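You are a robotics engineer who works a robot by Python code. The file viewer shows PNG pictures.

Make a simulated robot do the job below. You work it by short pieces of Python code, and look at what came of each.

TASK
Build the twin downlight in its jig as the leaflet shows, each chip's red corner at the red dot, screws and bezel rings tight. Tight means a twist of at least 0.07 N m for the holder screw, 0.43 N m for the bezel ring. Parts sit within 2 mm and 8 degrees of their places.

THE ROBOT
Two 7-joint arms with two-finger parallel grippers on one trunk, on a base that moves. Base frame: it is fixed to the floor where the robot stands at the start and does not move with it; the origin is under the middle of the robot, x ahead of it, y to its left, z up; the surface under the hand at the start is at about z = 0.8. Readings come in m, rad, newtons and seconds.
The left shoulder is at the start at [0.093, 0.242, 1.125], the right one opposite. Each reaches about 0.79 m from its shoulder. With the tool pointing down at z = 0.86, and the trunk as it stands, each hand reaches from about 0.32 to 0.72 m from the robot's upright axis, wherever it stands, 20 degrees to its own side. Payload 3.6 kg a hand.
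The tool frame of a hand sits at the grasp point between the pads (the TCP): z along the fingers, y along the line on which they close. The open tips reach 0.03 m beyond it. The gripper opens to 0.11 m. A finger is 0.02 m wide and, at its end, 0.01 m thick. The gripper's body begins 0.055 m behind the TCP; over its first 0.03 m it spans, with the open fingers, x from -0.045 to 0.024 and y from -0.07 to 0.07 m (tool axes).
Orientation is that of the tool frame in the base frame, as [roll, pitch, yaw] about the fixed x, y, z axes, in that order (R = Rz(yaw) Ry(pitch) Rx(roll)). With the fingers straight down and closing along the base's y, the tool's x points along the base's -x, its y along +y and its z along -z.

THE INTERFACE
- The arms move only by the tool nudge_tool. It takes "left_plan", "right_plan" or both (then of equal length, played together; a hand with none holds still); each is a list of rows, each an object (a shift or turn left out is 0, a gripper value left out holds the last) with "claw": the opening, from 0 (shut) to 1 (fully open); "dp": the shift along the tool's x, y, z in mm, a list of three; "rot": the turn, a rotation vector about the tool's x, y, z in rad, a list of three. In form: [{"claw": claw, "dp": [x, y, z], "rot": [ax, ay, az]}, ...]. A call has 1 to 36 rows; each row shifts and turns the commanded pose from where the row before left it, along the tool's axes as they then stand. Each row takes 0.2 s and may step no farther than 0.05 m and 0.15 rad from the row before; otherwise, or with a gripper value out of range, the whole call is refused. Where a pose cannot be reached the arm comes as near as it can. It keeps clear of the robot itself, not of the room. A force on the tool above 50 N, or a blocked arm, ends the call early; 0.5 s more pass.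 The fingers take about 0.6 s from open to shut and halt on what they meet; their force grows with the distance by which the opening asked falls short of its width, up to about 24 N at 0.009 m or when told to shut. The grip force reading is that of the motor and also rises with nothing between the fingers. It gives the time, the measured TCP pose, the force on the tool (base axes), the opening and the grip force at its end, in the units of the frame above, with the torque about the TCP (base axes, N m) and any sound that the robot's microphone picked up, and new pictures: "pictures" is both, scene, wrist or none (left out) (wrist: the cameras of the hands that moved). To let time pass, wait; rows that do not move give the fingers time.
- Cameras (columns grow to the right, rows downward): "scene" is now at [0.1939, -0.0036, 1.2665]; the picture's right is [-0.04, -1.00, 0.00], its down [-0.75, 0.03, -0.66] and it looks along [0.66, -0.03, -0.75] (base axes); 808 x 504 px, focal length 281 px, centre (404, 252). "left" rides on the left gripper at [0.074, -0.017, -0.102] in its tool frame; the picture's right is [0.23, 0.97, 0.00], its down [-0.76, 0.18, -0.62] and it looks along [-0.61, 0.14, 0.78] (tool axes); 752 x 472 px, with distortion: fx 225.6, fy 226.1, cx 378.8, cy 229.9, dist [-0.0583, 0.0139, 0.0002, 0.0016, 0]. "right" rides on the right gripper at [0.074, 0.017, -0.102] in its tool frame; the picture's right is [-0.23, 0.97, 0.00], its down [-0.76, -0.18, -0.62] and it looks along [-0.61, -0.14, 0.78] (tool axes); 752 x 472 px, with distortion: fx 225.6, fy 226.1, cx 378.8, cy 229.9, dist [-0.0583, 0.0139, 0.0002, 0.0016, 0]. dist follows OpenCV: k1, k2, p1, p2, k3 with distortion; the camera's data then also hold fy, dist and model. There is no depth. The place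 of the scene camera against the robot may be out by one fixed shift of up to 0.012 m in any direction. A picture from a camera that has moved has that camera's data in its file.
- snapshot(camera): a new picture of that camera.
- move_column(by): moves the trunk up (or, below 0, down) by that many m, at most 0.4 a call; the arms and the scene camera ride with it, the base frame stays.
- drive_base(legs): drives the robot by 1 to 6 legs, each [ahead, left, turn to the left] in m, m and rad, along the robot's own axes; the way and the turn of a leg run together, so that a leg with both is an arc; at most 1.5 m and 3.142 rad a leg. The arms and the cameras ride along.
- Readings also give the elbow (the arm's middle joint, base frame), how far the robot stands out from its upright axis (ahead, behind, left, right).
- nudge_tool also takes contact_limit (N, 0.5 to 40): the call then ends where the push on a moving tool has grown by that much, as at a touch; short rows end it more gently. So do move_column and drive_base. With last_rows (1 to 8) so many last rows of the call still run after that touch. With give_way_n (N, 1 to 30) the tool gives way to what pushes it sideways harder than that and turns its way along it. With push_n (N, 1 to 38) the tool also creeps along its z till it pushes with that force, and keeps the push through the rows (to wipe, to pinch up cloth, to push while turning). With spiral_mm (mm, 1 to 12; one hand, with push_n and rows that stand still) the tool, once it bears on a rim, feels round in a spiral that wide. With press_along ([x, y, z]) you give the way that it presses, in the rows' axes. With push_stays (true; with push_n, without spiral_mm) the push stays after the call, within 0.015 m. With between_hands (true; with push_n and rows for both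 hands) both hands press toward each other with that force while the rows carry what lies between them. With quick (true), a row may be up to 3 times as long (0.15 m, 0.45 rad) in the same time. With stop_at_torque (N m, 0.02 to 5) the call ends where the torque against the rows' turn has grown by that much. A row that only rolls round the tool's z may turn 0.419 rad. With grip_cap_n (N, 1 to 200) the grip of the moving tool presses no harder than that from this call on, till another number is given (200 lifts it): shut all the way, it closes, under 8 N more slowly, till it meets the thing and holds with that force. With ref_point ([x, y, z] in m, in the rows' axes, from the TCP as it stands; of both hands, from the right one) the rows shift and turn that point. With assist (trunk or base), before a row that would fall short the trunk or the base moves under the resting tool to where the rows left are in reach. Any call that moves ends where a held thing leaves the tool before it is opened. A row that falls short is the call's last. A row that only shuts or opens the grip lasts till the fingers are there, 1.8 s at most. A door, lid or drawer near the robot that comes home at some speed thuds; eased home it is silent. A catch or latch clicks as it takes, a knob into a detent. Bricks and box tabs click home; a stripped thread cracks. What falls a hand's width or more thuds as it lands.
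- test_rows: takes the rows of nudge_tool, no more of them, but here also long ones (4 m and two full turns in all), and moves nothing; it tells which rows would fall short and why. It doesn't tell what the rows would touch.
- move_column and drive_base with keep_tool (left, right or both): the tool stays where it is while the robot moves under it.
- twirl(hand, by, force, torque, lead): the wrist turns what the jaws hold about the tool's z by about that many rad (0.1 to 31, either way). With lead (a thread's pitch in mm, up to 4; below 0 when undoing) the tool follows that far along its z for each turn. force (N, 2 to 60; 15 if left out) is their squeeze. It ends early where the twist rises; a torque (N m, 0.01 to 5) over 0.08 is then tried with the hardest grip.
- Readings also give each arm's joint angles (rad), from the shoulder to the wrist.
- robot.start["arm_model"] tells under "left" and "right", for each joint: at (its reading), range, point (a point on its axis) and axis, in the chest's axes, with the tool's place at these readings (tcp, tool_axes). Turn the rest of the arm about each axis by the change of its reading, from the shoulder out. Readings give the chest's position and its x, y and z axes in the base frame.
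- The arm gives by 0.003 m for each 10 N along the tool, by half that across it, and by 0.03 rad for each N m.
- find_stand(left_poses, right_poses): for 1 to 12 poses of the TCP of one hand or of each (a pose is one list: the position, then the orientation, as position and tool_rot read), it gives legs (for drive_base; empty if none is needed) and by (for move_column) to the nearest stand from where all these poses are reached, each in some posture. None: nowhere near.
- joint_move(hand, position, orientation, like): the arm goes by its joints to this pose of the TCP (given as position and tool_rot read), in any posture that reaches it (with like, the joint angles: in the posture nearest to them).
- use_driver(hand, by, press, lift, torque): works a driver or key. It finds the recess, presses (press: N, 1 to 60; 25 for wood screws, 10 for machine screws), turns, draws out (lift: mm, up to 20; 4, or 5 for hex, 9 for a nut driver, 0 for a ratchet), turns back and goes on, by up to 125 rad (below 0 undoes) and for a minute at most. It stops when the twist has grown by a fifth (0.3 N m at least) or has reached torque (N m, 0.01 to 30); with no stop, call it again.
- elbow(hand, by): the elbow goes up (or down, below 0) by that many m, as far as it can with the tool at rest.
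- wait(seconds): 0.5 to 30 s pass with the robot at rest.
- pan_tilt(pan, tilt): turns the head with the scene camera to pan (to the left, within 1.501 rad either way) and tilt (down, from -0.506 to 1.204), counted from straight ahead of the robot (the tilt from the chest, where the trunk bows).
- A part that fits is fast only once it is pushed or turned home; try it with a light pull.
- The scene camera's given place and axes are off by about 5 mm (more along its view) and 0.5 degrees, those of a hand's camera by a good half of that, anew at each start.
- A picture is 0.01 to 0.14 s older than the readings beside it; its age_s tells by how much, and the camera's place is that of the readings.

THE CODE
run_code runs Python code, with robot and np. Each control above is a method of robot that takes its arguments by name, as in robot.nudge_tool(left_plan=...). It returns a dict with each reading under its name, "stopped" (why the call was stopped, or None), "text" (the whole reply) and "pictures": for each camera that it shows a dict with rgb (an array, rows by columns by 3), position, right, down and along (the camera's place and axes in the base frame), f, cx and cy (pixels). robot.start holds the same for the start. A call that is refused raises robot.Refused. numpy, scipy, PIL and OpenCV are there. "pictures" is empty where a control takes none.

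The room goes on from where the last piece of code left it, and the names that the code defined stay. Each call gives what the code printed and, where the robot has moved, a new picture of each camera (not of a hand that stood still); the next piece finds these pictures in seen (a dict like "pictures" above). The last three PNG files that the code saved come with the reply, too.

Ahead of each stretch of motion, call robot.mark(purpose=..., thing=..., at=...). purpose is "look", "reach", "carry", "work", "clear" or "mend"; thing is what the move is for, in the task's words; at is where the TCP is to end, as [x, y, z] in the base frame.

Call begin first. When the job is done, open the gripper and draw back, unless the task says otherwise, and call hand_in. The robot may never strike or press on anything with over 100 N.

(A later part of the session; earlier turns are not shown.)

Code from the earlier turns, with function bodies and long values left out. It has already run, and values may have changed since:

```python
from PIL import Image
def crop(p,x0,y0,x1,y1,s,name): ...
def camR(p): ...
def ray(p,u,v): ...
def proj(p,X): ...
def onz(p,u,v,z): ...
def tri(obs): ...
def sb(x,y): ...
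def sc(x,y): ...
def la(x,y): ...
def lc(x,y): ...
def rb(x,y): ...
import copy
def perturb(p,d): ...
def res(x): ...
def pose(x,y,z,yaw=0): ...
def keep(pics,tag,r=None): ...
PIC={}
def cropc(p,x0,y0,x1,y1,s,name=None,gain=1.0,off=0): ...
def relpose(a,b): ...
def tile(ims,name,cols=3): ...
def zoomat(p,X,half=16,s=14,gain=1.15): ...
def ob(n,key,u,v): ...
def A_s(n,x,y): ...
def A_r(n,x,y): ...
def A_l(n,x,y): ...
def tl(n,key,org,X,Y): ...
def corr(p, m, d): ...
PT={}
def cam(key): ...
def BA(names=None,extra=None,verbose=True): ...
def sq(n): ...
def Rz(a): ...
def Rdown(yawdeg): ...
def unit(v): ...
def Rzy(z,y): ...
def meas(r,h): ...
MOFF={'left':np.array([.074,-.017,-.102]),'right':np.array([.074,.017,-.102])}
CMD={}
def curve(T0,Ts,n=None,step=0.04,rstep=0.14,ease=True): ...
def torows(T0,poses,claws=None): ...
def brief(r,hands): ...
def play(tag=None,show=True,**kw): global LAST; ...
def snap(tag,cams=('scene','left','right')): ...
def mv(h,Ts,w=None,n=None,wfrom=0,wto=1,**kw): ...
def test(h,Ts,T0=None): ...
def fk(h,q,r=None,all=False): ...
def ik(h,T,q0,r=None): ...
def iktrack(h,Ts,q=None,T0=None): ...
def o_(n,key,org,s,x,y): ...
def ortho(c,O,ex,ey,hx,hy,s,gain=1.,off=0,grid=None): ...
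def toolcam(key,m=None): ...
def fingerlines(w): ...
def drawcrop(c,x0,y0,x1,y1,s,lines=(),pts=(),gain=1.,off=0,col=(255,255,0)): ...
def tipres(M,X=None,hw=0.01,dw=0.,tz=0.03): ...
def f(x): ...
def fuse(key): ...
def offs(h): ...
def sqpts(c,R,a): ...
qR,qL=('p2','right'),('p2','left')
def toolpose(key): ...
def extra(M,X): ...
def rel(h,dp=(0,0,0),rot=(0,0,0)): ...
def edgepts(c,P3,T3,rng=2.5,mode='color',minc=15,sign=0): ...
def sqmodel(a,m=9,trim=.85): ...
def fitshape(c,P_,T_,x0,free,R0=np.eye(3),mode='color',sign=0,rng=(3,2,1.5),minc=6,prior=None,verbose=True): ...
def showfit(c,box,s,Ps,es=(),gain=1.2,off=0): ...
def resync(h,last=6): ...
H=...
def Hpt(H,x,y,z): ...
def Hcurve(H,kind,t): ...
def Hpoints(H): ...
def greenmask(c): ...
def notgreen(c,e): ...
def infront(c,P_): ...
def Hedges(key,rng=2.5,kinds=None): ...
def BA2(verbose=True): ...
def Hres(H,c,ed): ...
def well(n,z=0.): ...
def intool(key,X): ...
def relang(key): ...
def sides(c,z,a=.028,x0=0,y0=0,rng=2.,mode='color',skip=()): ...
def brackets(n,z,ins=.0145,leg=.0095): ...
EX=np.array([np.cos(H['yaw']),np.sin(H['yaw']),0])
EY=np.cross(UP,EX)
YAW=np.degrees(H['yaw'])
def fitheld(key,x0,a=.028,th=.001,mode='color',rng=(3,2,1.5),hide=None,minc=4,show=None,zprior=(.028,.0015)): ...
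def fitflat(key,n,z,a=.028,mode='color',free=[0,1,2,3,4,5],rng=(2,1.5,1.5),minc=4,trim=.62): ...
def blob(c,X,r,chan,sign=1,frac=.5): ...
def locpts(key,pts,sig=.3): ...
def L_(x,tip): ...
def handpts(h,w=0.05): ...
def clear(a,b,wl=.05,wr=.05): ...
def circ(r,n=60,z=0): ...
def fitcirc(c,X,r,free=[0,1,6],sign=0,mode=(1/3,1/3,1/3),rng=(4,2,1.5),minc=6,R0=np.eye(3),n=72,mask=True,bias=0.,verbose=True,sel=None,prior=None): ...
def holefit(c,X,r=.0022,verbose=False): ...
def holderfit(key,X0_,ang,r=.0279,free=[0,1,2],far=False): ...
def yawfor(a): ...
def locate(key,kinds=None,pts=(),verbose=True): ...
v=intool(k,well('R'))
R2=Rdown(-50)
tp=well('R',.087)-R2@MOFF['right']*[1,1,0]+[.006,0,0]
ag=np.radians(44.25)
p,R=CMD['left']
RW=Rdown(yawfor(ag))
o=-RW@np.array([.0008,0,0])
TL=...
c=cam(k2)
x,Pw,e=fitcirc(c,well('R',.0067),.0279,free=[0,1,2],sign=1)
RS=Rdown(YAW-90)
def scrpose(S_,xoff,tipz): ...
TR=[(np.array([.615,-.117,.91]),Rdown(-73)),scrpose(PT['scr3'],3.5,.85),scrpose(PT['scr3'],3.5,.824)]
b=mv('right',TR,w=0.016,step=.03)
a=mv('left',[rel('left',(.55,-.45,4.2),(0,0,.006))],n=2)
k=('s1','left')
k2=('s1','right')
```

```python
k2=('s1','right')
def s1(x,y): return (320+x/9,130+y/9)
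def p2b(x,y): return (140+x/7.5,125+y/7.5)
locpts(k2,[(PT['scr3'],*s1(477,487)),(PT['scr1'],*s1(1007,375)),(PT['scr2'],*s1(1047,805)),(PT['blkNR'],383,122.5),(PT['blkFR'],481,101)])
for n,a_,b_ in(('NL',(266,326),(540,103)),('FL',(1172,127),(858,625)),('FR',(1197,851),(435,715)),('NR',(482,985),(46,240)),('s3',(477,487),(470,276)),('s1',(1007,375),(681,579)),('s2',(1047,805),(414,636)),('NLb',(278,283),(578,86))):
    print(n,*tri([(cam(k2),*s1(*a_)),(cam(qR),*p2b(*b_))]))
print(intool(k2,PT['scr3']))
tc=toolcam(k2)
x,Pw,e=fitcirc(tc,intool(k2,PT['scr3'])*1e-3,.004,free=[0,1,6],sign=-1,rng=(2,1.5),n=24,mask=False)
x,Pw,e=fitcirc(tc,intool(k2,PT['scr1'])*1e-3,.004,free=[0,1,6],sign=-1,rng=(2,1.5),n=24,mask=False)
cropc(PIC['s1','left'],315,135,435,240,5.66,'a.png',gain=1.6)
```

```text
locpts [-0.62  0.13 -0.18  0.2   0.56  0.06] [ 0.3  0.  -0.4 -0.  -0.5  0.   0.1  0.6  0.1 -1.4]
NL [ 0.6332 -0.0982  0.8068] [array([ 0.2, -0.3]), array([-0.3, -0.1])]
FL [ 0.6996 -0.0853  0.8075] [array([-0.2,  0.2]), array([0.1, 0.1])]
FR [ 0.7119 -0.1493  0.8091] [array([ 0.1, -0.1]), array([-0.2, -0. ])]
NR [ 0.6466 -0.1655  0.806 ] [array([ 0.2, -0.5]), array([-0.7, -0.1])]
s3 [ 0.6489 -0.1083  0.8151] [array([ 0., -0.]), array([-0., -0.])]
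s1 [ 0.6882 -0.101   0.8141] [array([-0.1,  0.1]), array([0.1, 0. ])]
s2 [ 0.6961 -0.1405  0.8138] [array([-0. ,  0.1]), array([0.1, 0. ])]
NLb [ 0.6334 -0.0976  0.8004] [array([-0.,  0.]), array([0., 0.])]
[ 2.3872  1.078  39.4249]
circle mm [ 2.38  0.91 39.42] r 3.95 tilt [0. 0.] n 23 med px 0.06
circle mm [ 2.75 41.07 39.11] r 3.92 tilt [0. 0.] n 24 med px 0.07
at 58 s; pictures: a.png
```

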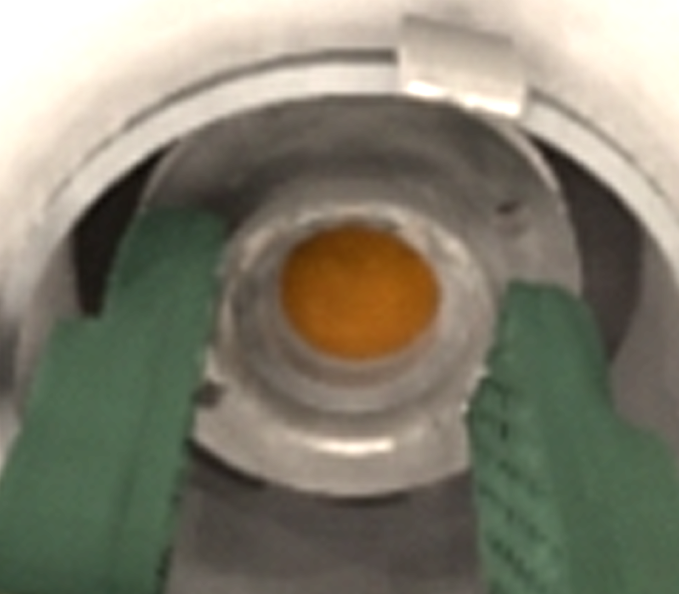

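```python
a=[rel('left',(0.05,.45,.4)),rel('left',(0.05,.45,.9)),rel('left',(0.05,.45,1.4))]
r=play('s2',left=(a,None),right=mv('right',[rel('right',(-1.0,0.8,13.0))],n=3))
k=('s2','left');locate(k);print(intool(k,well('L')),intool(k,PT['hLL']),relang(k))
k2=('s2','right');fuse(k2);tc=toolcam(k2)
x,Pw,e=fitcirc(tc,[.0035,0,.0264],.00395,free=[0,1],sign=-1,rng=(3,2,1.5),n=24,mask=False)
x1,Pw1,e1=fitcirc(tc,[.0038,.040,.0261],.00395,free=[0,1],sign=-1,rng=(3,2,1.5),n=24,mask=False)
x2,Pw2,e2=fitcirc(tc,[-.036,.040,.0261],.00395,free=[0,1],sign=-1,rng=(3,2,1.5),n=24,mask=False)
print(intool(k2,PT['scr3']))
tile([cropc(PIC[k],315,135,435,240,5.66,gain=1.6),showfit(tc,(340,165,410,225),9.7,[Pw],[e],gain=1.3)],'a.png',2)
```

```text
t 59.3 stopped: None
left pos [0.4727 0.0701 0.881 ] err mm [ 0.7  0.8 -0.6] rot err [-0.0012  0.0045  0.0024] F [1.0, -1.5, 0.8] T [-0.07, -0.03, 0.05] w 0.0325 g 9.7 q [1.719, 0.377, -1.702, 2.058, 1.998, -1.758, 1.422]
right pos [ 0.6507 -0.1141  0.8404] err mm [-0.  -1.2 -0.6] rot err [ 0.0028  0.0012 -0.0013] F [-0.8, -0.3, 0.1] T [0.01, 0.01, 0.02] w 0.0157 g 0.0 q [1.731, 0.623, -1.813, 1.665, -2.089, 1.553, -0.963]
  > left joints allow a turn about the tool's z of: [4.887, -1.745]
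  > right joints allow a turn about the tool's z of: [4.363, -2.094]
locate ('s2', 'left') [ 0.62 -0.29  0.03  1.5   0.66  4.15] {'rimL': 37, 'pN': 25, 'pF': 4, 'pL': 12, 'pR': 4} med px 0.06
[ 0.1301 -0.1326 38.1388] [15.9399 15.2465 38.1417] (np.float64(134.21), array([-0.14,  0.14]))
circle mm [ 4.01 -0.41 26.4 ] r 3.95 tilt [0. 0.] n 24 med px 0.09
circle mm [ 4.26 39.79 26.1 ] r 3.95 tilt [0. 0.] n 24 med px 0.08
circle mm [-35.9   39.83  26.1 ] r 3.95 tilt [0. 0.] n 24 med px 0.07
[ 5.4361 -1.5126 26.1901]
at 59 s; pictures: scene, right, a.png
```

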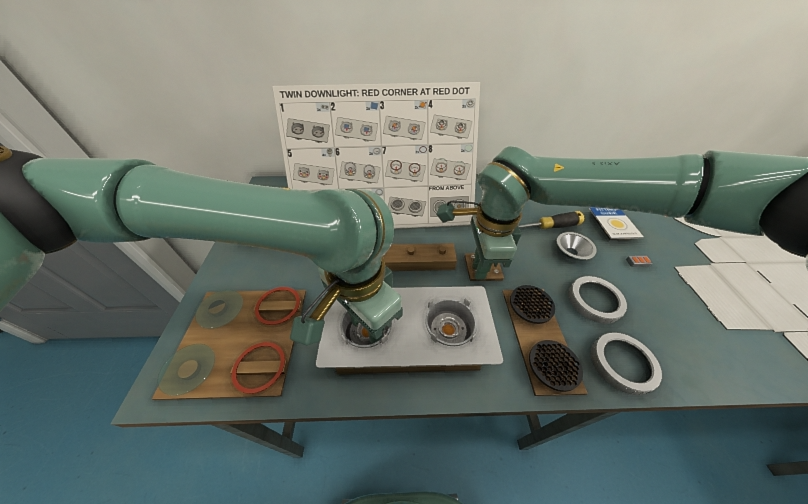

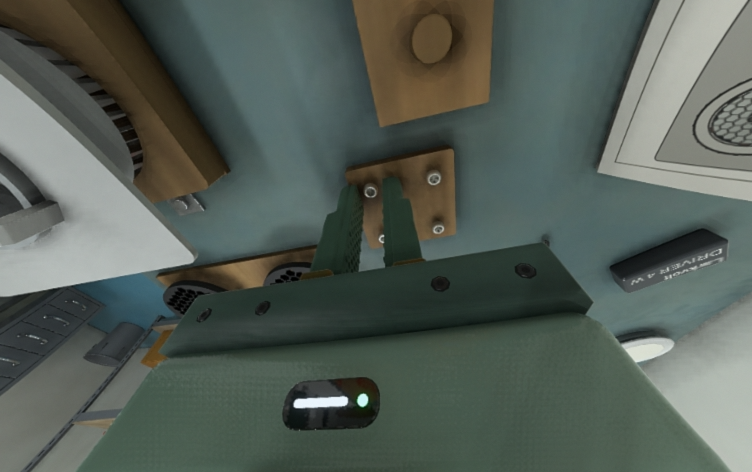

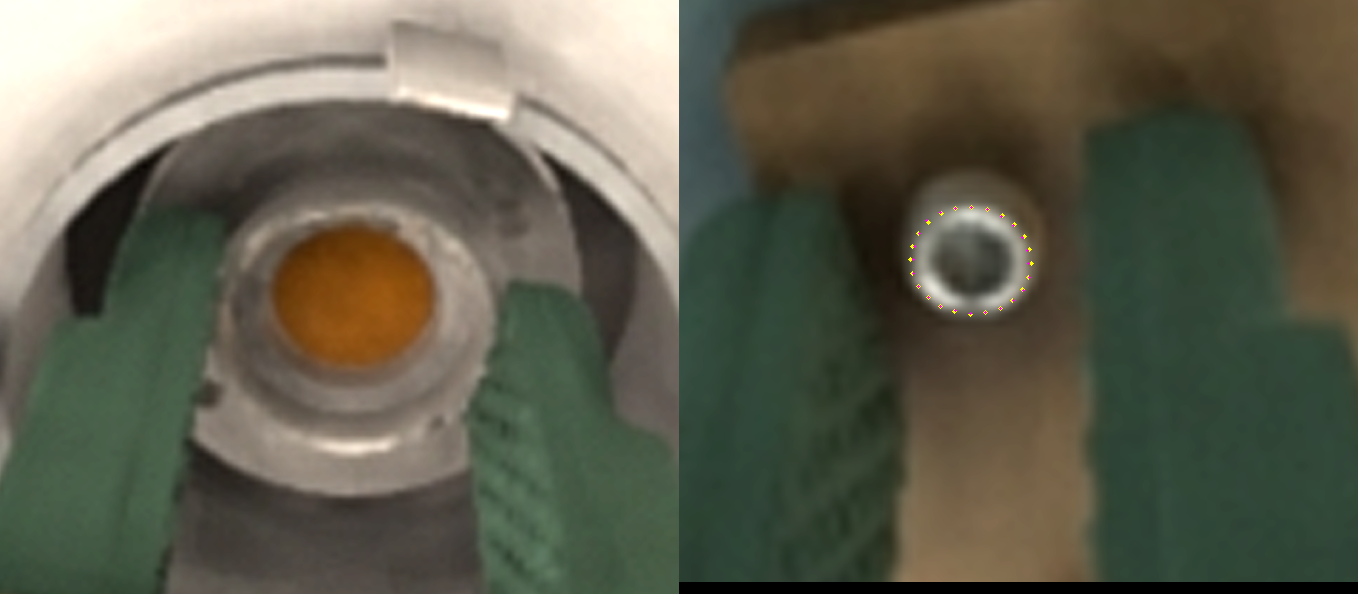

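```python
a=rel('left',(-0.45,0,0.15));b=rel('right',(0.2,-0.3,0))
r=play('s3',left=([a,a],None),right=([b,b],[None,0.0]),grip_cap_n=8)
k=('s3','left');locate(k);print(intool(k,well('L')),intool(k,PT['hLL']),relang(k))
k2=('s3','right');fuse(k2);tc=toolcam(k2)
x,Pw,e=fitcirc(tc,[.0038,0,.0264],.00395,free=[0,1],sign=-1,rng=(3,2,1.5),n=24,mask=False)
tile([cropc(PIC[k],315,135,435,240,5.66,gain=1.6),showfit(tc,(340,165,410,225),9.7,[Pw],[e],gain=1.6)],'a.png',2)
```

```text
t 60.2 stopped: None
left pos [0.4726 0.0701 0.881 ] err mm [ 0.2  1.1 -0.5] rot err [0.0004 0.0034 0.0024] F [0.4, -0.2, 4.7] T [0.02, -0.02, 0.06] w 0.0325 g 8.9 q [1.719, 0.375, -1.703, 2.058, 1.998, -1.759, 1.422]
right pos [ 0.6511 -0.1129  0.841 ] err mm [ 0.7 -0.1  0. ] rot err [ 0.0024  0.0031 -0.0013] F [-0.6, 1.5, -0.3] T [0.0, 0.0, 0.02] w 0.0082 g 15.5 q [1.731, 0.62, -1.813, 1.66, -2.086, 1.553, -0.965]
  > left joints allow a turn about the tool's z of: [4.887, -1.745]
  > right joints allow a turn about the tool's z of: [4.363, -2.094]
locate ('s3', 'left') [ 0.56 -0.24 -0.03  0.56  0.75  4.54] {'rimL': 36, 'pN': 25, 'pF': 4, 'pL': 12, 'pR': 4} med px 0.07
[ 0.0332 -0.0589 38.0847] [15.8364 15.327  38.0995] (np.float64(134.23), array([-0.14,  0.09]))
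circle mm [ 4.44 -0.53 26.4 ] r 3.95 tilt [0. 0.] n 18 med px 0.13
at 60 s; pictures: scene, right, a.png
```

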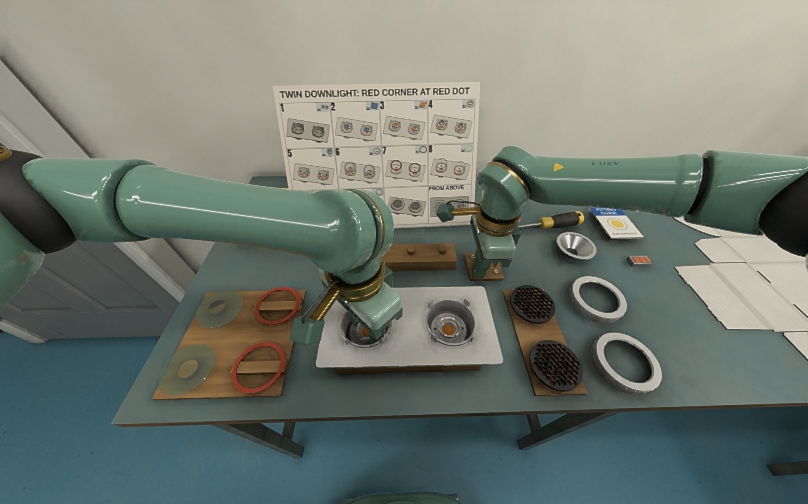

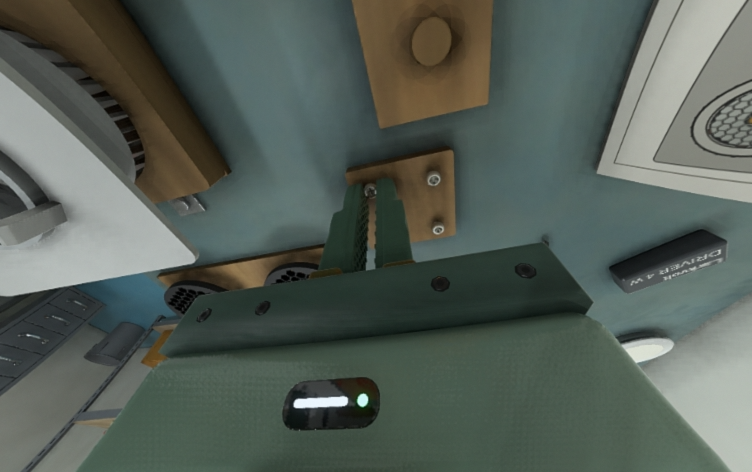

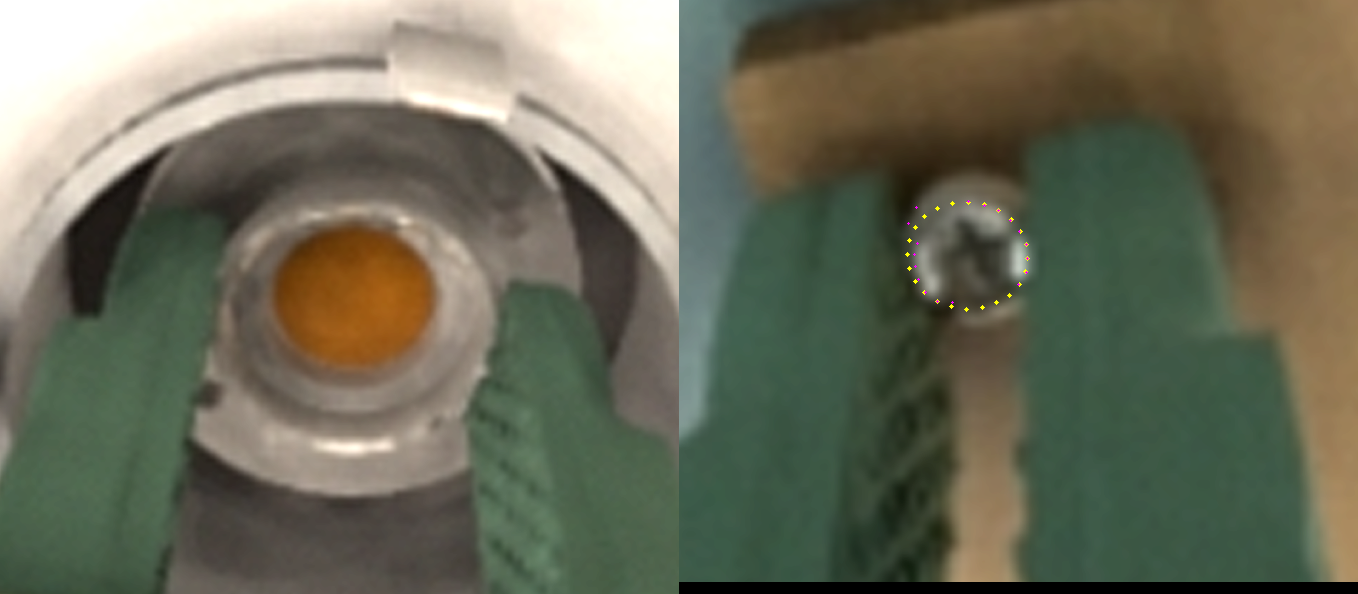

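```python
a=rel('left',(-0.15,0,-0.6))
r=play('s4',left=([a,a],None))
k=('s4','left');locate(k);print(intool(k,well('L')),intool(k,PT['hLL']),relang(k))
tc=toolcam(k)
x2,Pw2,e2=fitcirc(tc,[.0008,0,.0248],.0169,sign=-1,rng=(2,1.5),minc=2,free=[0,1])
x2,Pw2,e2=fitcirc(toolcam(('h3','left')),[.0008,0,.0248],.0169,sign=-1,rng=(2,1.5),minc=2,free=[0,1])
```

```text
t 60.9 stopped: None
left pos [0.4729 0.0701 0.881 ] err mm [ 0.4  1.2 -1.1] rot err [-0.0016  0.0023 -0.0006] F [0.1, -1.0, 1.5] T [-0.04, -0.03, -0.02] w 0.0325 g 9.6 q [1.721, 0.375, -1.703, 2.054, 2.002, -1.759, 1.419]
  > left joints allow a turn about the tool's z of: [4.887, -1.745]
locate ('s4', 'left') [-0.39 -0.96  0.06  0.86  1.26  4.76] {'rimL': 39, 'pN': 25, 'pF': 4, 'pL': 12, 'pR': 4} med px 0.07
[ 0.2261 -0.2192 38.1289] [16.0473 15.1482 38.1405] (np.float64(134.17), array([-0.22,  0.18]))
circle mm [ 0.87 -0.13 24.8 ] r 16.9 tilt [0. 0.] n 37 med px 0.13
circle mm [ 1.05 -0.04 24.8 ] r 16.9 tilt [0. 0.] n 28 med px 0.07
at 61 s; pictures: scene
```

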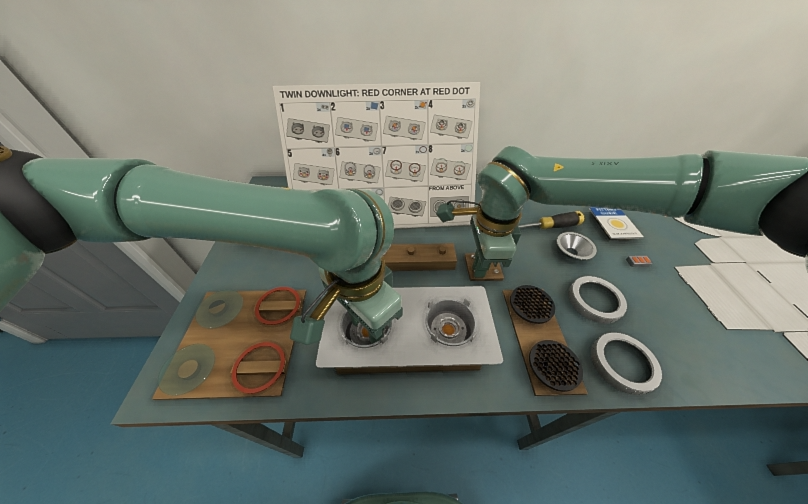

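```python
a=rel('left',(-0.3,-0.05,-0.25))
r=play('s5',left=([a,a],None))
k=('s5','left');locate(k);print(intool(k,well('L')),intool(k,PT['hLL']),relang(k))
```

```text
t 61.4 stopped: None
left pos [0.473  0.0701 0.881 ] err mm [ 0.3  1.4 -1.3] rot err [-0.0016  0.0023 -0.0006] F [-0.4, -0.3, 0.9] T [0.01, -0.01, -0.02] w 0.0325 g 9.4 q [1.721, 0.375, -1.703, 2.054, 2.002, -1.759, 1.419]
  > left joints allow a turn about the tool's z of: [4.887, -1.745]
locate ('s5', 'left') [-0.34 -1.03  0.09  1.44  1.48  4.7 ] {'rimL': 39, 'pN': 25, 'pF': 4, 'pL': 12, 'pR': 4} med px 0.06
[ 0.2943 -0.264  38.1282] [16.1164 15.1025 38.1517] (np.float64(134.16), array([-0.24,  0.16]))
at 61 s; pictures: scene
```

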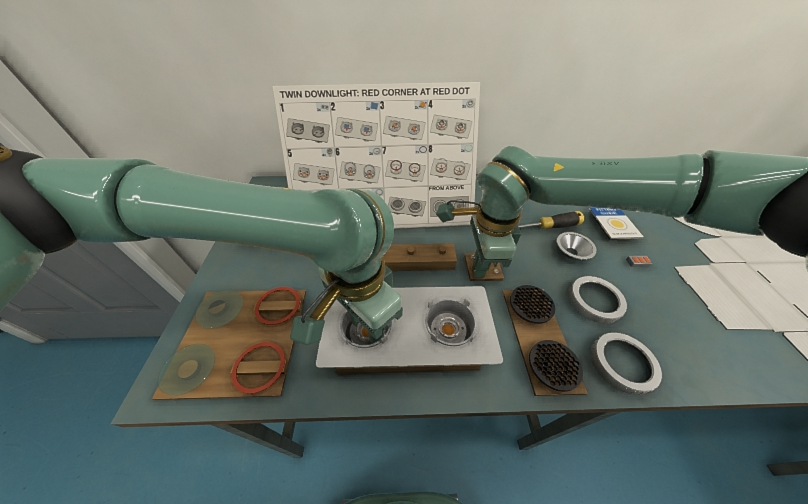

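```python
a=rel('left',(-0.15,-0.05,-0.4))
r=play('s6',left=([a,a,a],None))
k=('s6','left');locate(k);print(intool(k,well('L')),intool(k,PT['hLL']),relang(k))
```

```text
t 62.1 stopped: None
left pos [0.4719 0.0681 0.8807] err mm [-0.9 -0.5 -2. ] rot err [-0.0016  0.0023 -0.0006] F [0.6, 1.2, -0.5] T [0.03, 0.02, -0.01] w 0.0325 g 9.0 q [1.723, 0.372, -1.703, 2.054, 2.004, -1.759, 1.422]
  > left joints allow a turn about the tool's z of: [4.887, -1.745]
locate ('s6', 'left') [ 0.13 -0.28  0.65  1.37  1.29  4.78] {'rimL': 41, 'pN': 25, 'pF': 4, 'pL': 12, 'pR': 3} med px 0.08
[ 0.7998  0.6367 38.4936] [16.6164 16.0088 38.5207] (np.float64(134.18), array([-0.21,  0.12]))
at 62 s; pictures: scene
```

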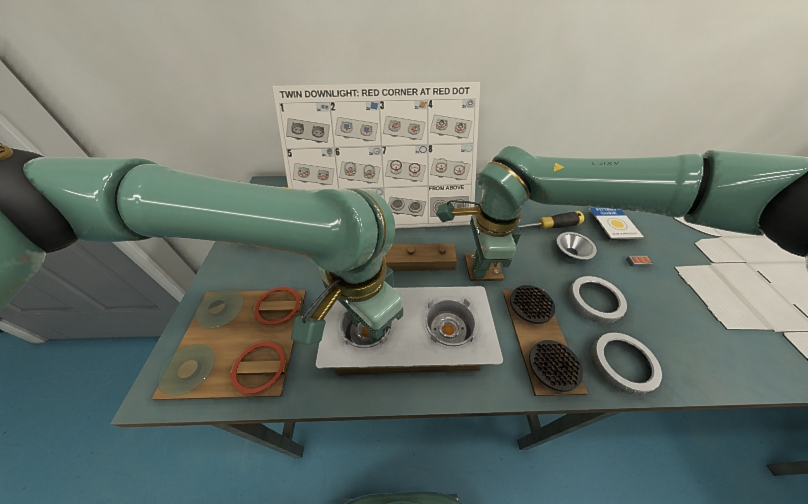

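```python
a=rel('left',(0,0.4,0.55))
r=play('s7',left=([a,a],None))
k=('s7','left');locate(k);v=intool(k,well('L'));print(v,intool(k,PT['hLL']),relang(k))
```

```text
t 62.6 stopped: None
left pos [0.4741 0.0687 0.8814] err mm [ 1.  -0.2 -0.8] rot err [-0.0016  0.0023 -0.0006] F [0.5, -0.5, 2.9] T [0.0, -0.01, -0.03] w 0.0325 g 9.7 q [1.719, 0.375, -1.703, 2.054, 2.0, -1.758, 1.419]
  > left joints allow a turn about the tool's z of: [4.887, -1.745]
locate ('s7', 'left') [-0.48 -0.39 -0.02  1.35  2.57  6.21] {'rimL': 41, 'pN': 25, 'pF': 4, 'pL': 12, 'pR': 3} med px 0.08
[ 0.9307  0.0783 38.1227] [16.7472 15.4504 38.1373] (np.float64(134.18), array([-0.24,  0.19]))
at 63 s; pictures: scene
```

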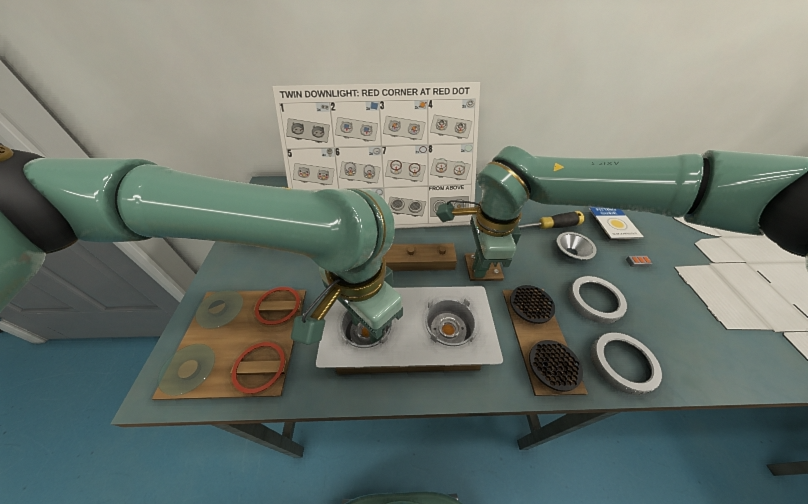

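```python
robot.mark(purpose='clear',thing='left holder',at=[.52,.29,1.06])
r=play(None,left=([tuple(CMD['left'])],[0.038]),show=False)
resync('left',3);resync('right',3)
def holepose(n,xoff,tiph): return (PT[n]+[0,0,(tiph+30)*1e-3]-RS@[xoff*1e-3,0,0],RS)
robot.mark(purpose='carry',thing='holder screw',at=list(holepose('hRL',4,14)[0]))
p,R=CMD['left']
TL=[(p+[0,0,.028],R),(p+[0,.006,.06],R),(np.array([.52,.29,1.05]),Rdown(-10))]
a=mv('left',TL,w=0.052,wfrom=.4,wto=.8,step=.035)
p,R=CMD['right']
TR=[(p+[0,0,.02],R),(p+[-.015,.005,.07],R),(holepose('hRL',4,72)[0]+[.03,-.012,0],RS),holepose('hRL',4,52),holepose('hRL',4,21)]
b=mv('right',TR,step=.028);b=([tuple(CMD['right'])]*1+b[0],None)
print(len(a[0]),len(b[0]),clear(a[0],b[0],wr=.01))
r=play('t1',left=a,right=b)
k=('t1','right');locate(k);print(intool(k,PT['hRL']),intool(k,PT['hRL']+[0,0,.0067]),relang(k))
Image.fromarray(drawcrop(cam(k),340,145,410,215,16,[circ(.0022)[0]+PT['hRL']+[0,0,.0067]],gain=2)).save('a.png')
```

```text
resync left [-0.3592  0.137  -0.9381] [0.0001 0.0049 0.0047]
resync right [ 0.6453 -0.4462  0.3185] [ 0.0028  0.0013 -0.0019]
10 12 [125 128 129 124 110  89  81  97 125 147 153 159]
t 66.4 stopped: None
left pos [0.5203 0.2902 1.0492] err mm [ 0.3  0.2 -0.8] rot err [-0.0005 -0.006  -0.0041] F [0.0, 0.2, -0.7] T [0.01, -0.01, 0.01] w 0.0522 g 0.1 q [2.145, 0.908, -1.676, 1.88, 2.536, -2.063, 1.29]
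right pos [ 0.4932 -0.0402  0.8928] err mm [-0.1 -1.3 -1.4] rot err [ 0.0001 -0.0006 -0.0033] F [-0.2, -0.2, 0.1] T [0.01, -0.01, 0.01] w 0.0082 g 14.8 q [1.799, 0.459, -1.744, 2.131, -2.162, 1.707, -0.405]
  > left joints allow a turn about the tool's z of: [4.887, -2.269]
  > right joints allow a turn about the tool's z of: [3.84, -2.793]
locate ('t1', 'right') [-1.87  0.68 -0.09 -1.04 -1.89  4.57] {'rimL': 21, 'rimR': 32, 'pN': 9, 'pF': 14} med px 0.08
[ 3.6948  0.3933 50.1473] [ 3.6852  0.415  43.4473] (np.float64(90.1), array([ 0.08, -0.19]))
at 66 s; pictures: scene, right, left, a.png
```

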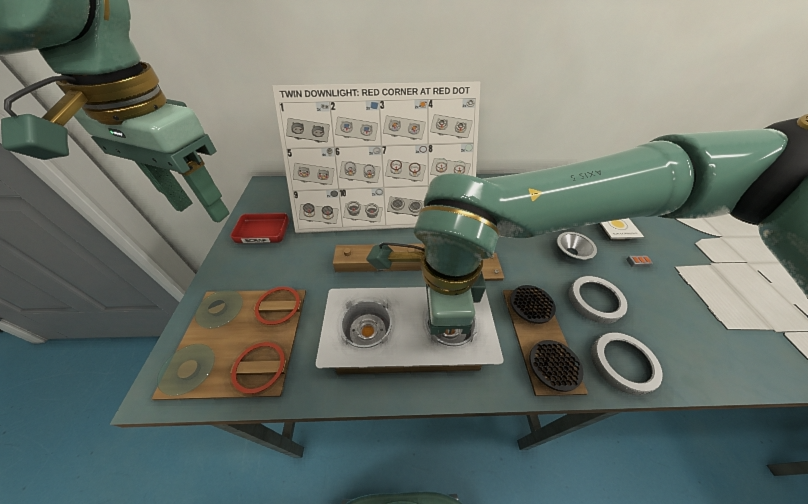

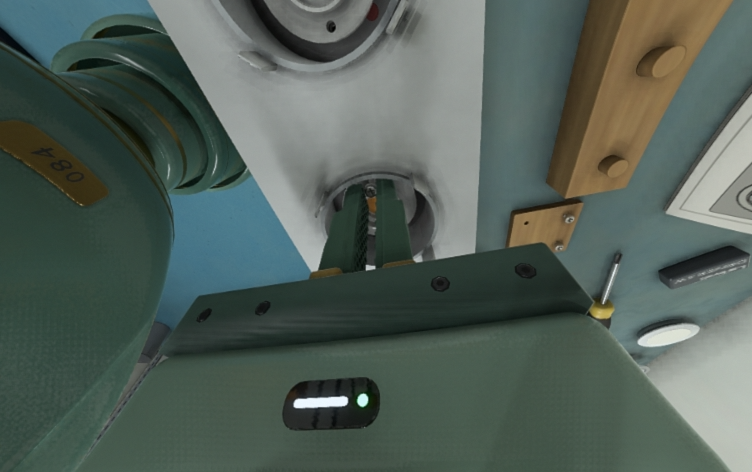

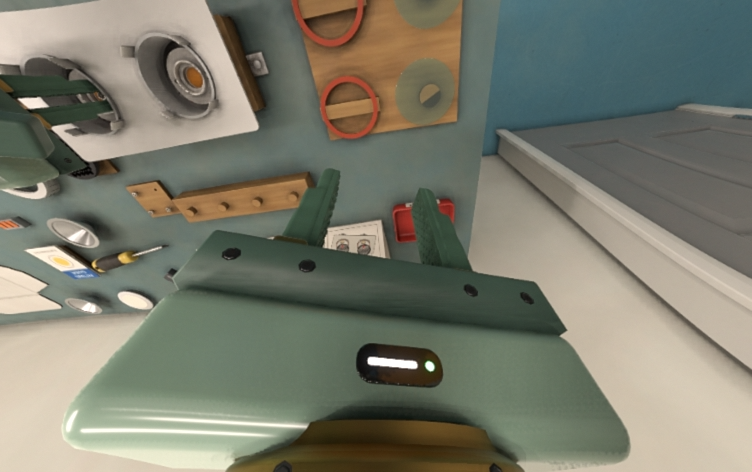

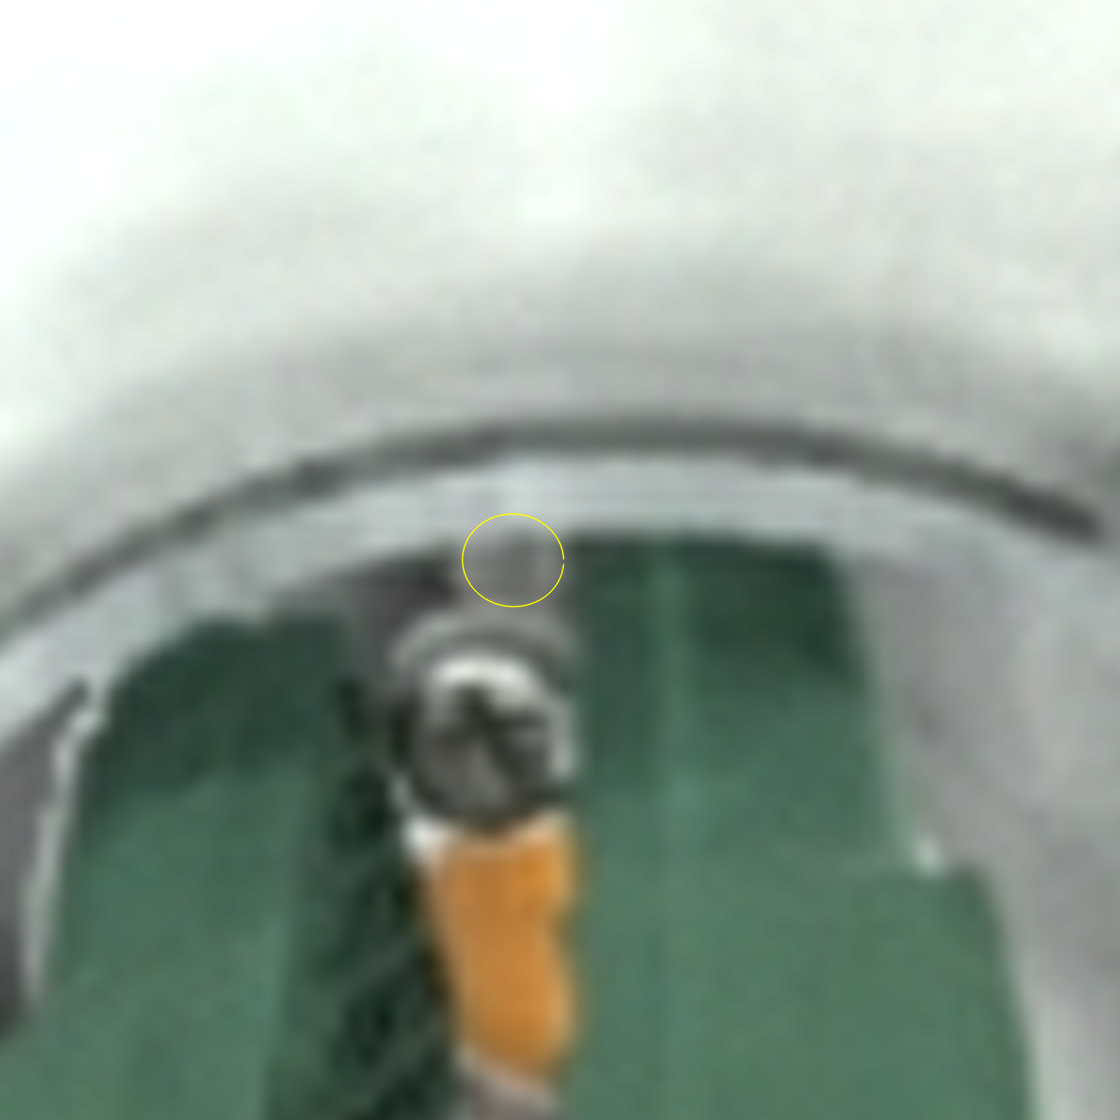

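```python
def scrmodel(x,y,zt=26.4,hh=4.6,L=13):
    cl=lambda r,z:np.r_[circ(r*1e-3,30)[0],circ(r*1e-3,30)[0][:1]]+np.array([x,y,z])*1e-3
    return [cl(4.2,zt),cl(4.2,zt+hh),cl(2,zt+L)]
tc=toolcam(k);print(onz(tc,370.2,191.4,.0264)*1e3)
tile([drawcrop(toolcam(kk),352,168,392,208,16,L_,gain=g) for kk,g in((('t1','right'),2.2),(('s3','right'),1.8)) for L_ in([],scrmodel(3.9,0))],'a.png',2)
c=cam(k);tile([ortho(c,PT['hLR']+[0,0,.0067],EX,EY,8,8,30,1.3,0,2),ortho(cam(('t1','scene')),well('L',.0067),EX,EY,30,30,8,1.3,0,22)],'b.png',2)
print(c['position']-PT['hLR'])
```

```text
[ 4.3537 -0.2261 26.4   ]
[ 0.0223 -0.012   0.1504]
at 66 s; pictures: a.png, b.png
```

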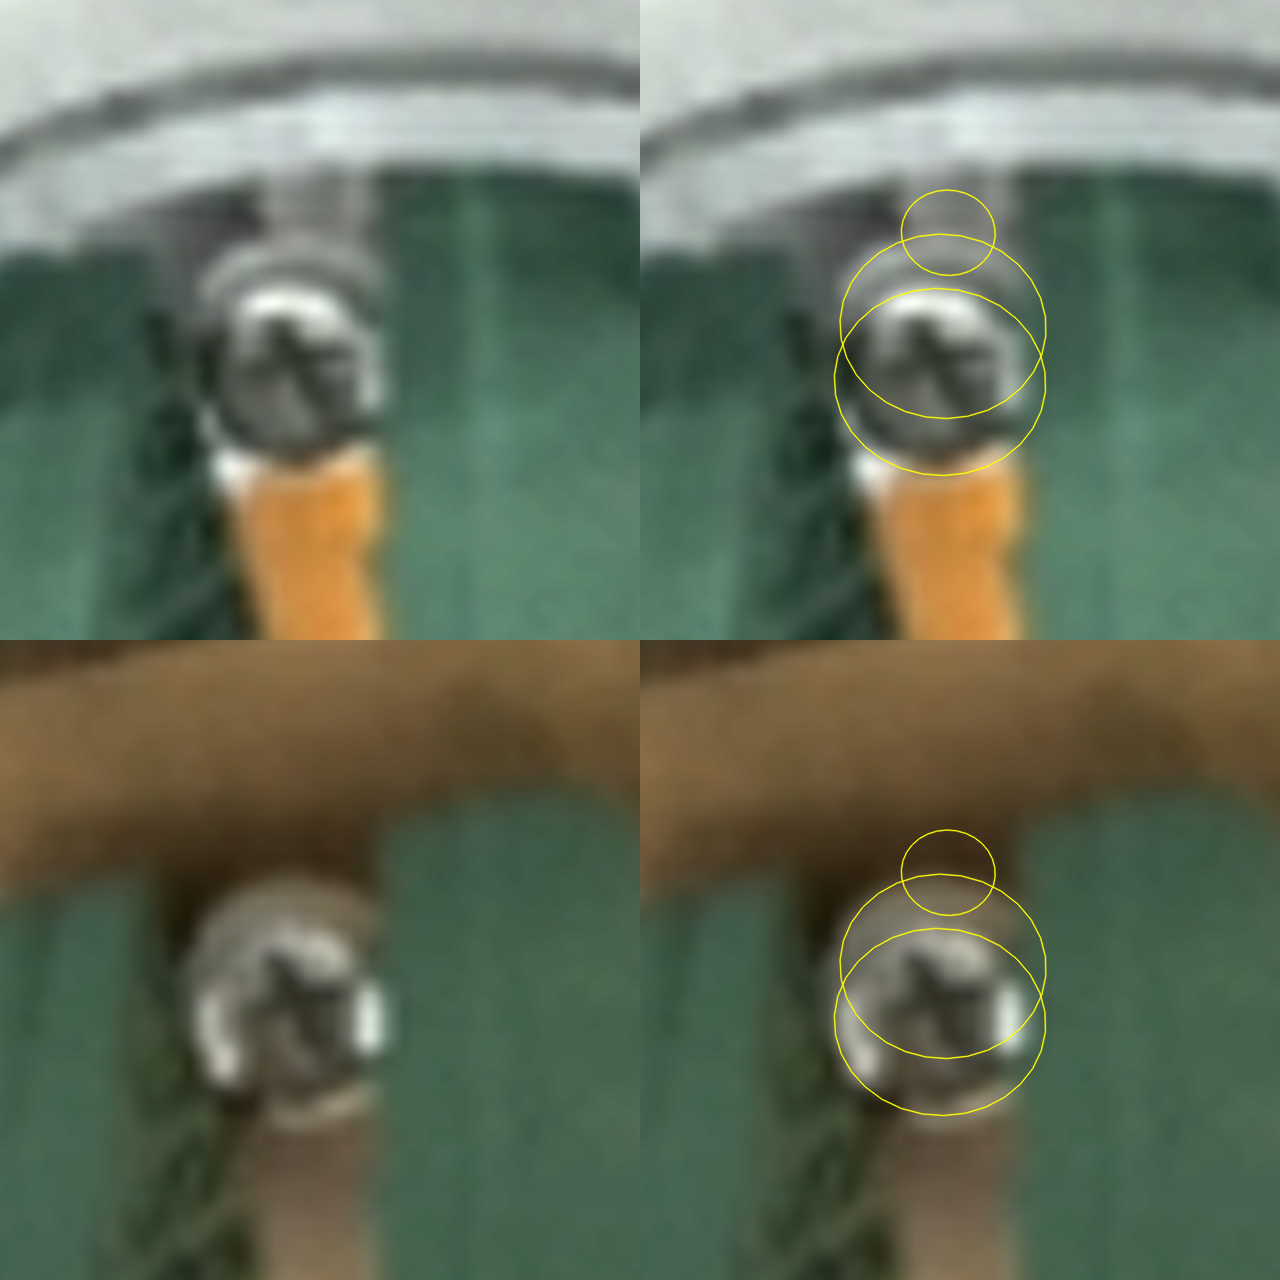

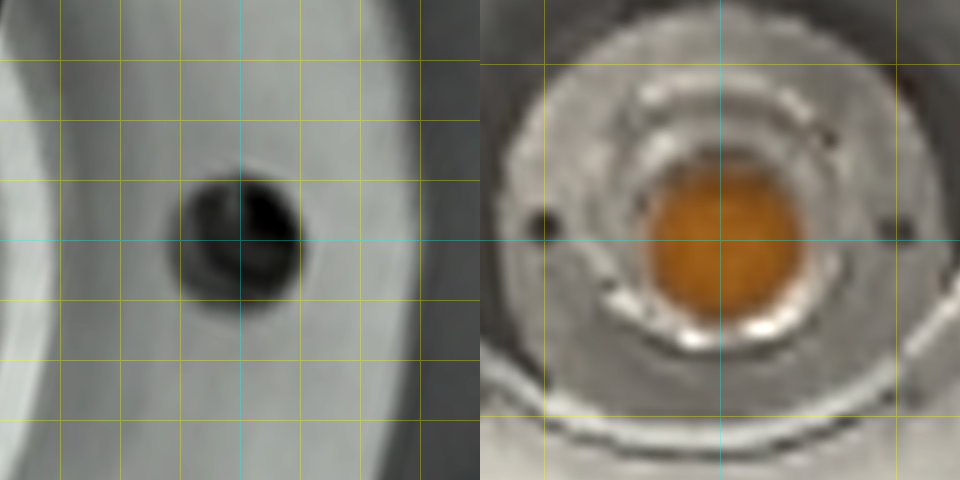

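```python
r=play('t2',right=([rel('right',(-.3,.4,1.3)),rel('right',(-.3,.4,2.6))],None))
k=('t2','right');locate(k);print(intool(k,PT['hRL']+[0,0,.0067]),relang(k))
Image.fromarray(drawcrop(cam(k),352,168,392,208,16,[circ(.0022)[0]+PT['hRL']+[0,0,.0067]],gain=2.2)).save('a.png')
```

```text
t 67.1 stopped: None
right pos [ 0.4932 -0.0387  0.8906] err mm [-0.6  0.4 -1. ] rot err [ 0.0001 -0.0006 -0.0033] F [-0.6, -0.4, -0.6] T [-0.02, -0.01, 0.01] w 0.0082 g 14.9 q [1.796, 0.459, -1.747, 2.129, -2.168, 1.703, -0.403]
  > right joints allow a turn about the tool's z of: [3.84, -2.793]
locate ('t2', 'right') [-1.07  0.11  0.68 -0.23 -2.45  5.28] {'rimL': 21, 'rimR': 31, 'pN': 9, 'pF': 14} med px 0.1
[ 3.5313 -0.0581 41.6101] (np.float64(90.1), array([ 0.04, -0.19]))
at 67 s; pictures: scene, a.png
```

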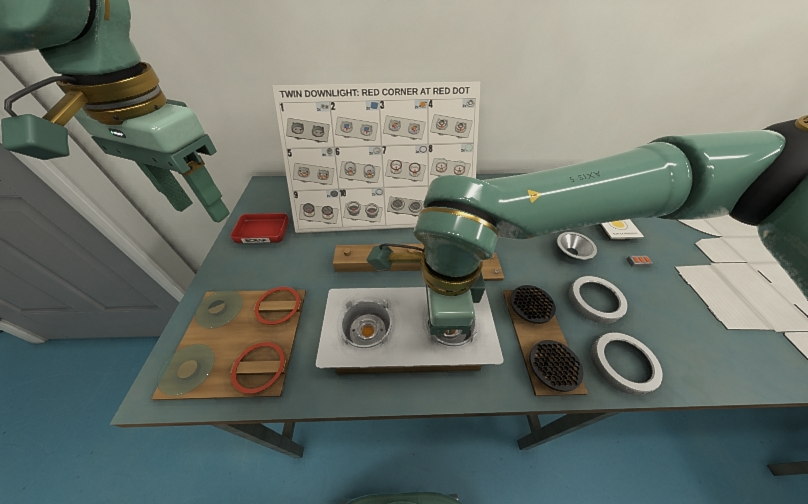

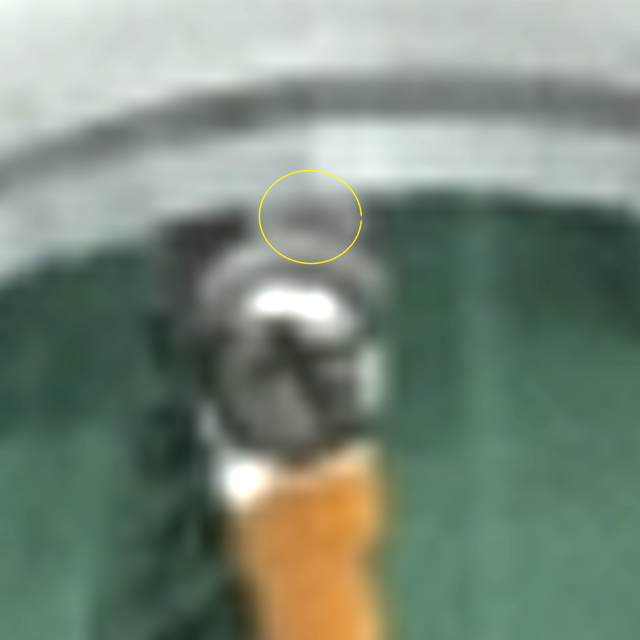

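```python
c0=copy.deepcopy(CMD['right'])
r=play('t3',right=([rel('right',(-.35,0,z)) for z in(.5,1.2,1.9,2.6,3.3,4.0,4.7)],None),contact_limit=2.5)
k=('t3','right');locate(k);print(intool(k,PT['hRL']+[0,0,.0067]),relang(k))
Image.fromarray(drawcrop(cam(k),352,168,392,208,16,[circ(.0022)[0]+PT['hRL']+[0,0,.0067]],gain=2.2)).save('a.png')
```

```text
t 68.7 stopped: None
right pos [ 0.4941 -0.0391  0.8862] err mm [ 0.3  0.4 -0.7] rot err [ 0.0001 -0.0006 -0.0033] F [-0.6, 0.2, 0.4] T [-0.01, 0.01, -0.03] w 0.0082 g 14.8 q [1.787, 0.457, -1.754, 2.126, -2.175, 1.696, -0.401]
  > right joints allow a turn about the tool's z of: [3.84, -2.793]
locate ('t3', 'right') [-1.79  0.79  0.91 -0.39 -1.23  5.93] {'rimL': 20, 'rimR': 28, 'pN': 9, 'pF': 13} med px 0.1
[ 3.5946  0.1373 37.2892] (np.float64(90.15), array([ 0.06, -0.14]))
at 69 s; pictures: scene, right, a.png
```

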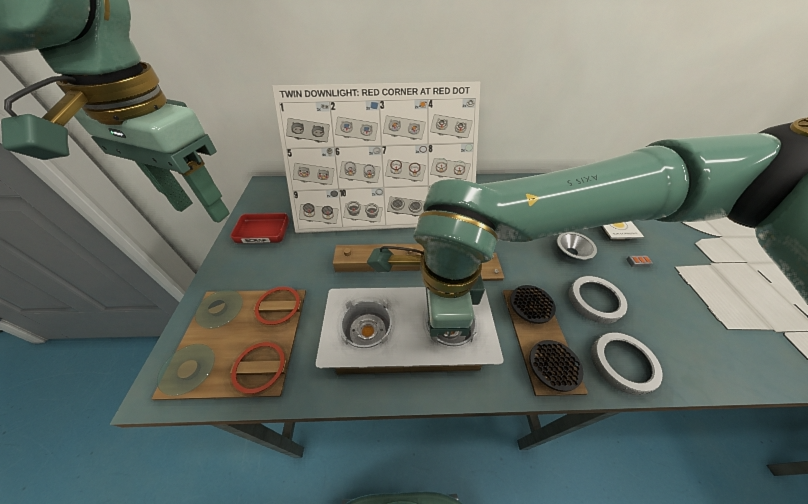

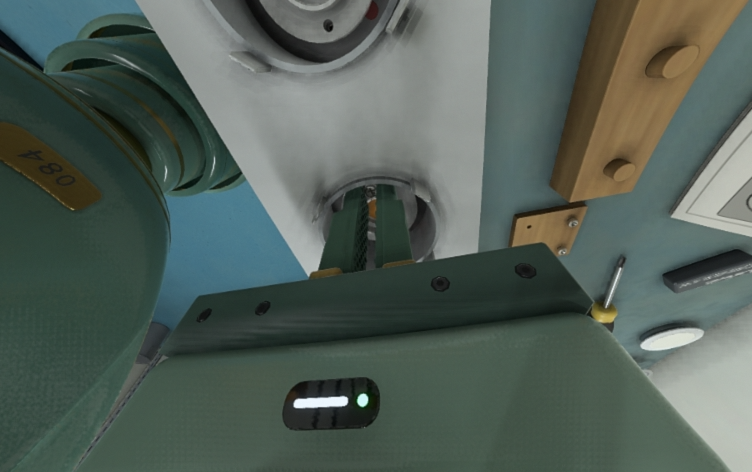

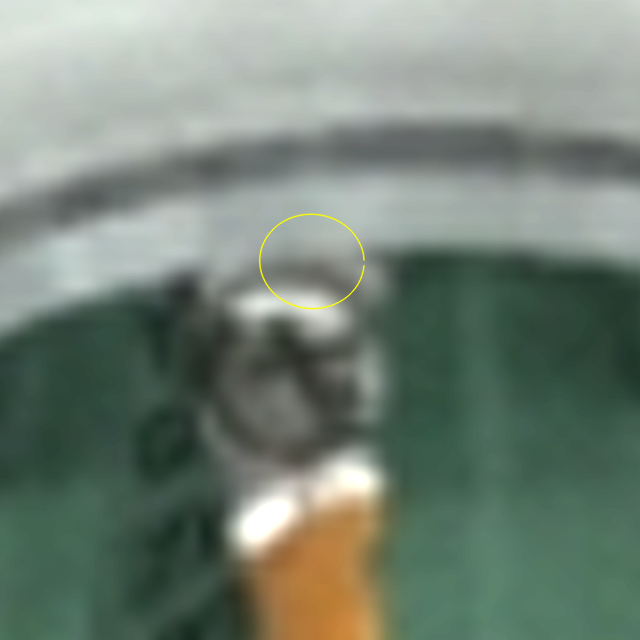

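```python
a=rel('right',(0,0,.7))
r=play('t4',right=([a,a],[None,0.013]))
k=('t4','right');locate(k);print(intool(k,PT['hRL']+[0,0,.0067]),relang(k))
def scrw(n,ztop): return [np.r_[circ(.0042,30)[0],circ(.0042,30)[0][:1]]+PT[n]+[0,0,ztop]]
tile([cropc(PIC[k],352,168,392,208,16,gain=2.2),drawcrop(cam(k),352,168,392,208,16,scrw('hRL',.013),gain=2.2)],'a.png',2)
```

```text
t 69.6 stopped: None
right pos [ 0.4939 -0.0393  0.8853] err mm [ 0.1  0.2 -0.9] rot err [ 0.0001 -0.0006 -0.0033] F [-0.1, 0.6, 0.0] T [-0.03, 0.02, 0.02] w 0.0131 g 0.1 q [1.787, 0.459, -1.754, 2.126, -2.175, 1.695, -0.403]
  > right joints allow a turn about the tool's z of: [3.84, -2.793]
locate ('t4', 'right') [-1.3  -0.03 -0.08 -0.85 -0.63  4.85] {'rimL': 20, 'rimR': 22, 'pN': 9, 'pF': 13} med px 0.1
[ 3.8192 -0.2936 36.1604] (np.float64(90.14), array([ 0.06, -0.09]))
at 70 s; pictures: scene, right, a.png
```

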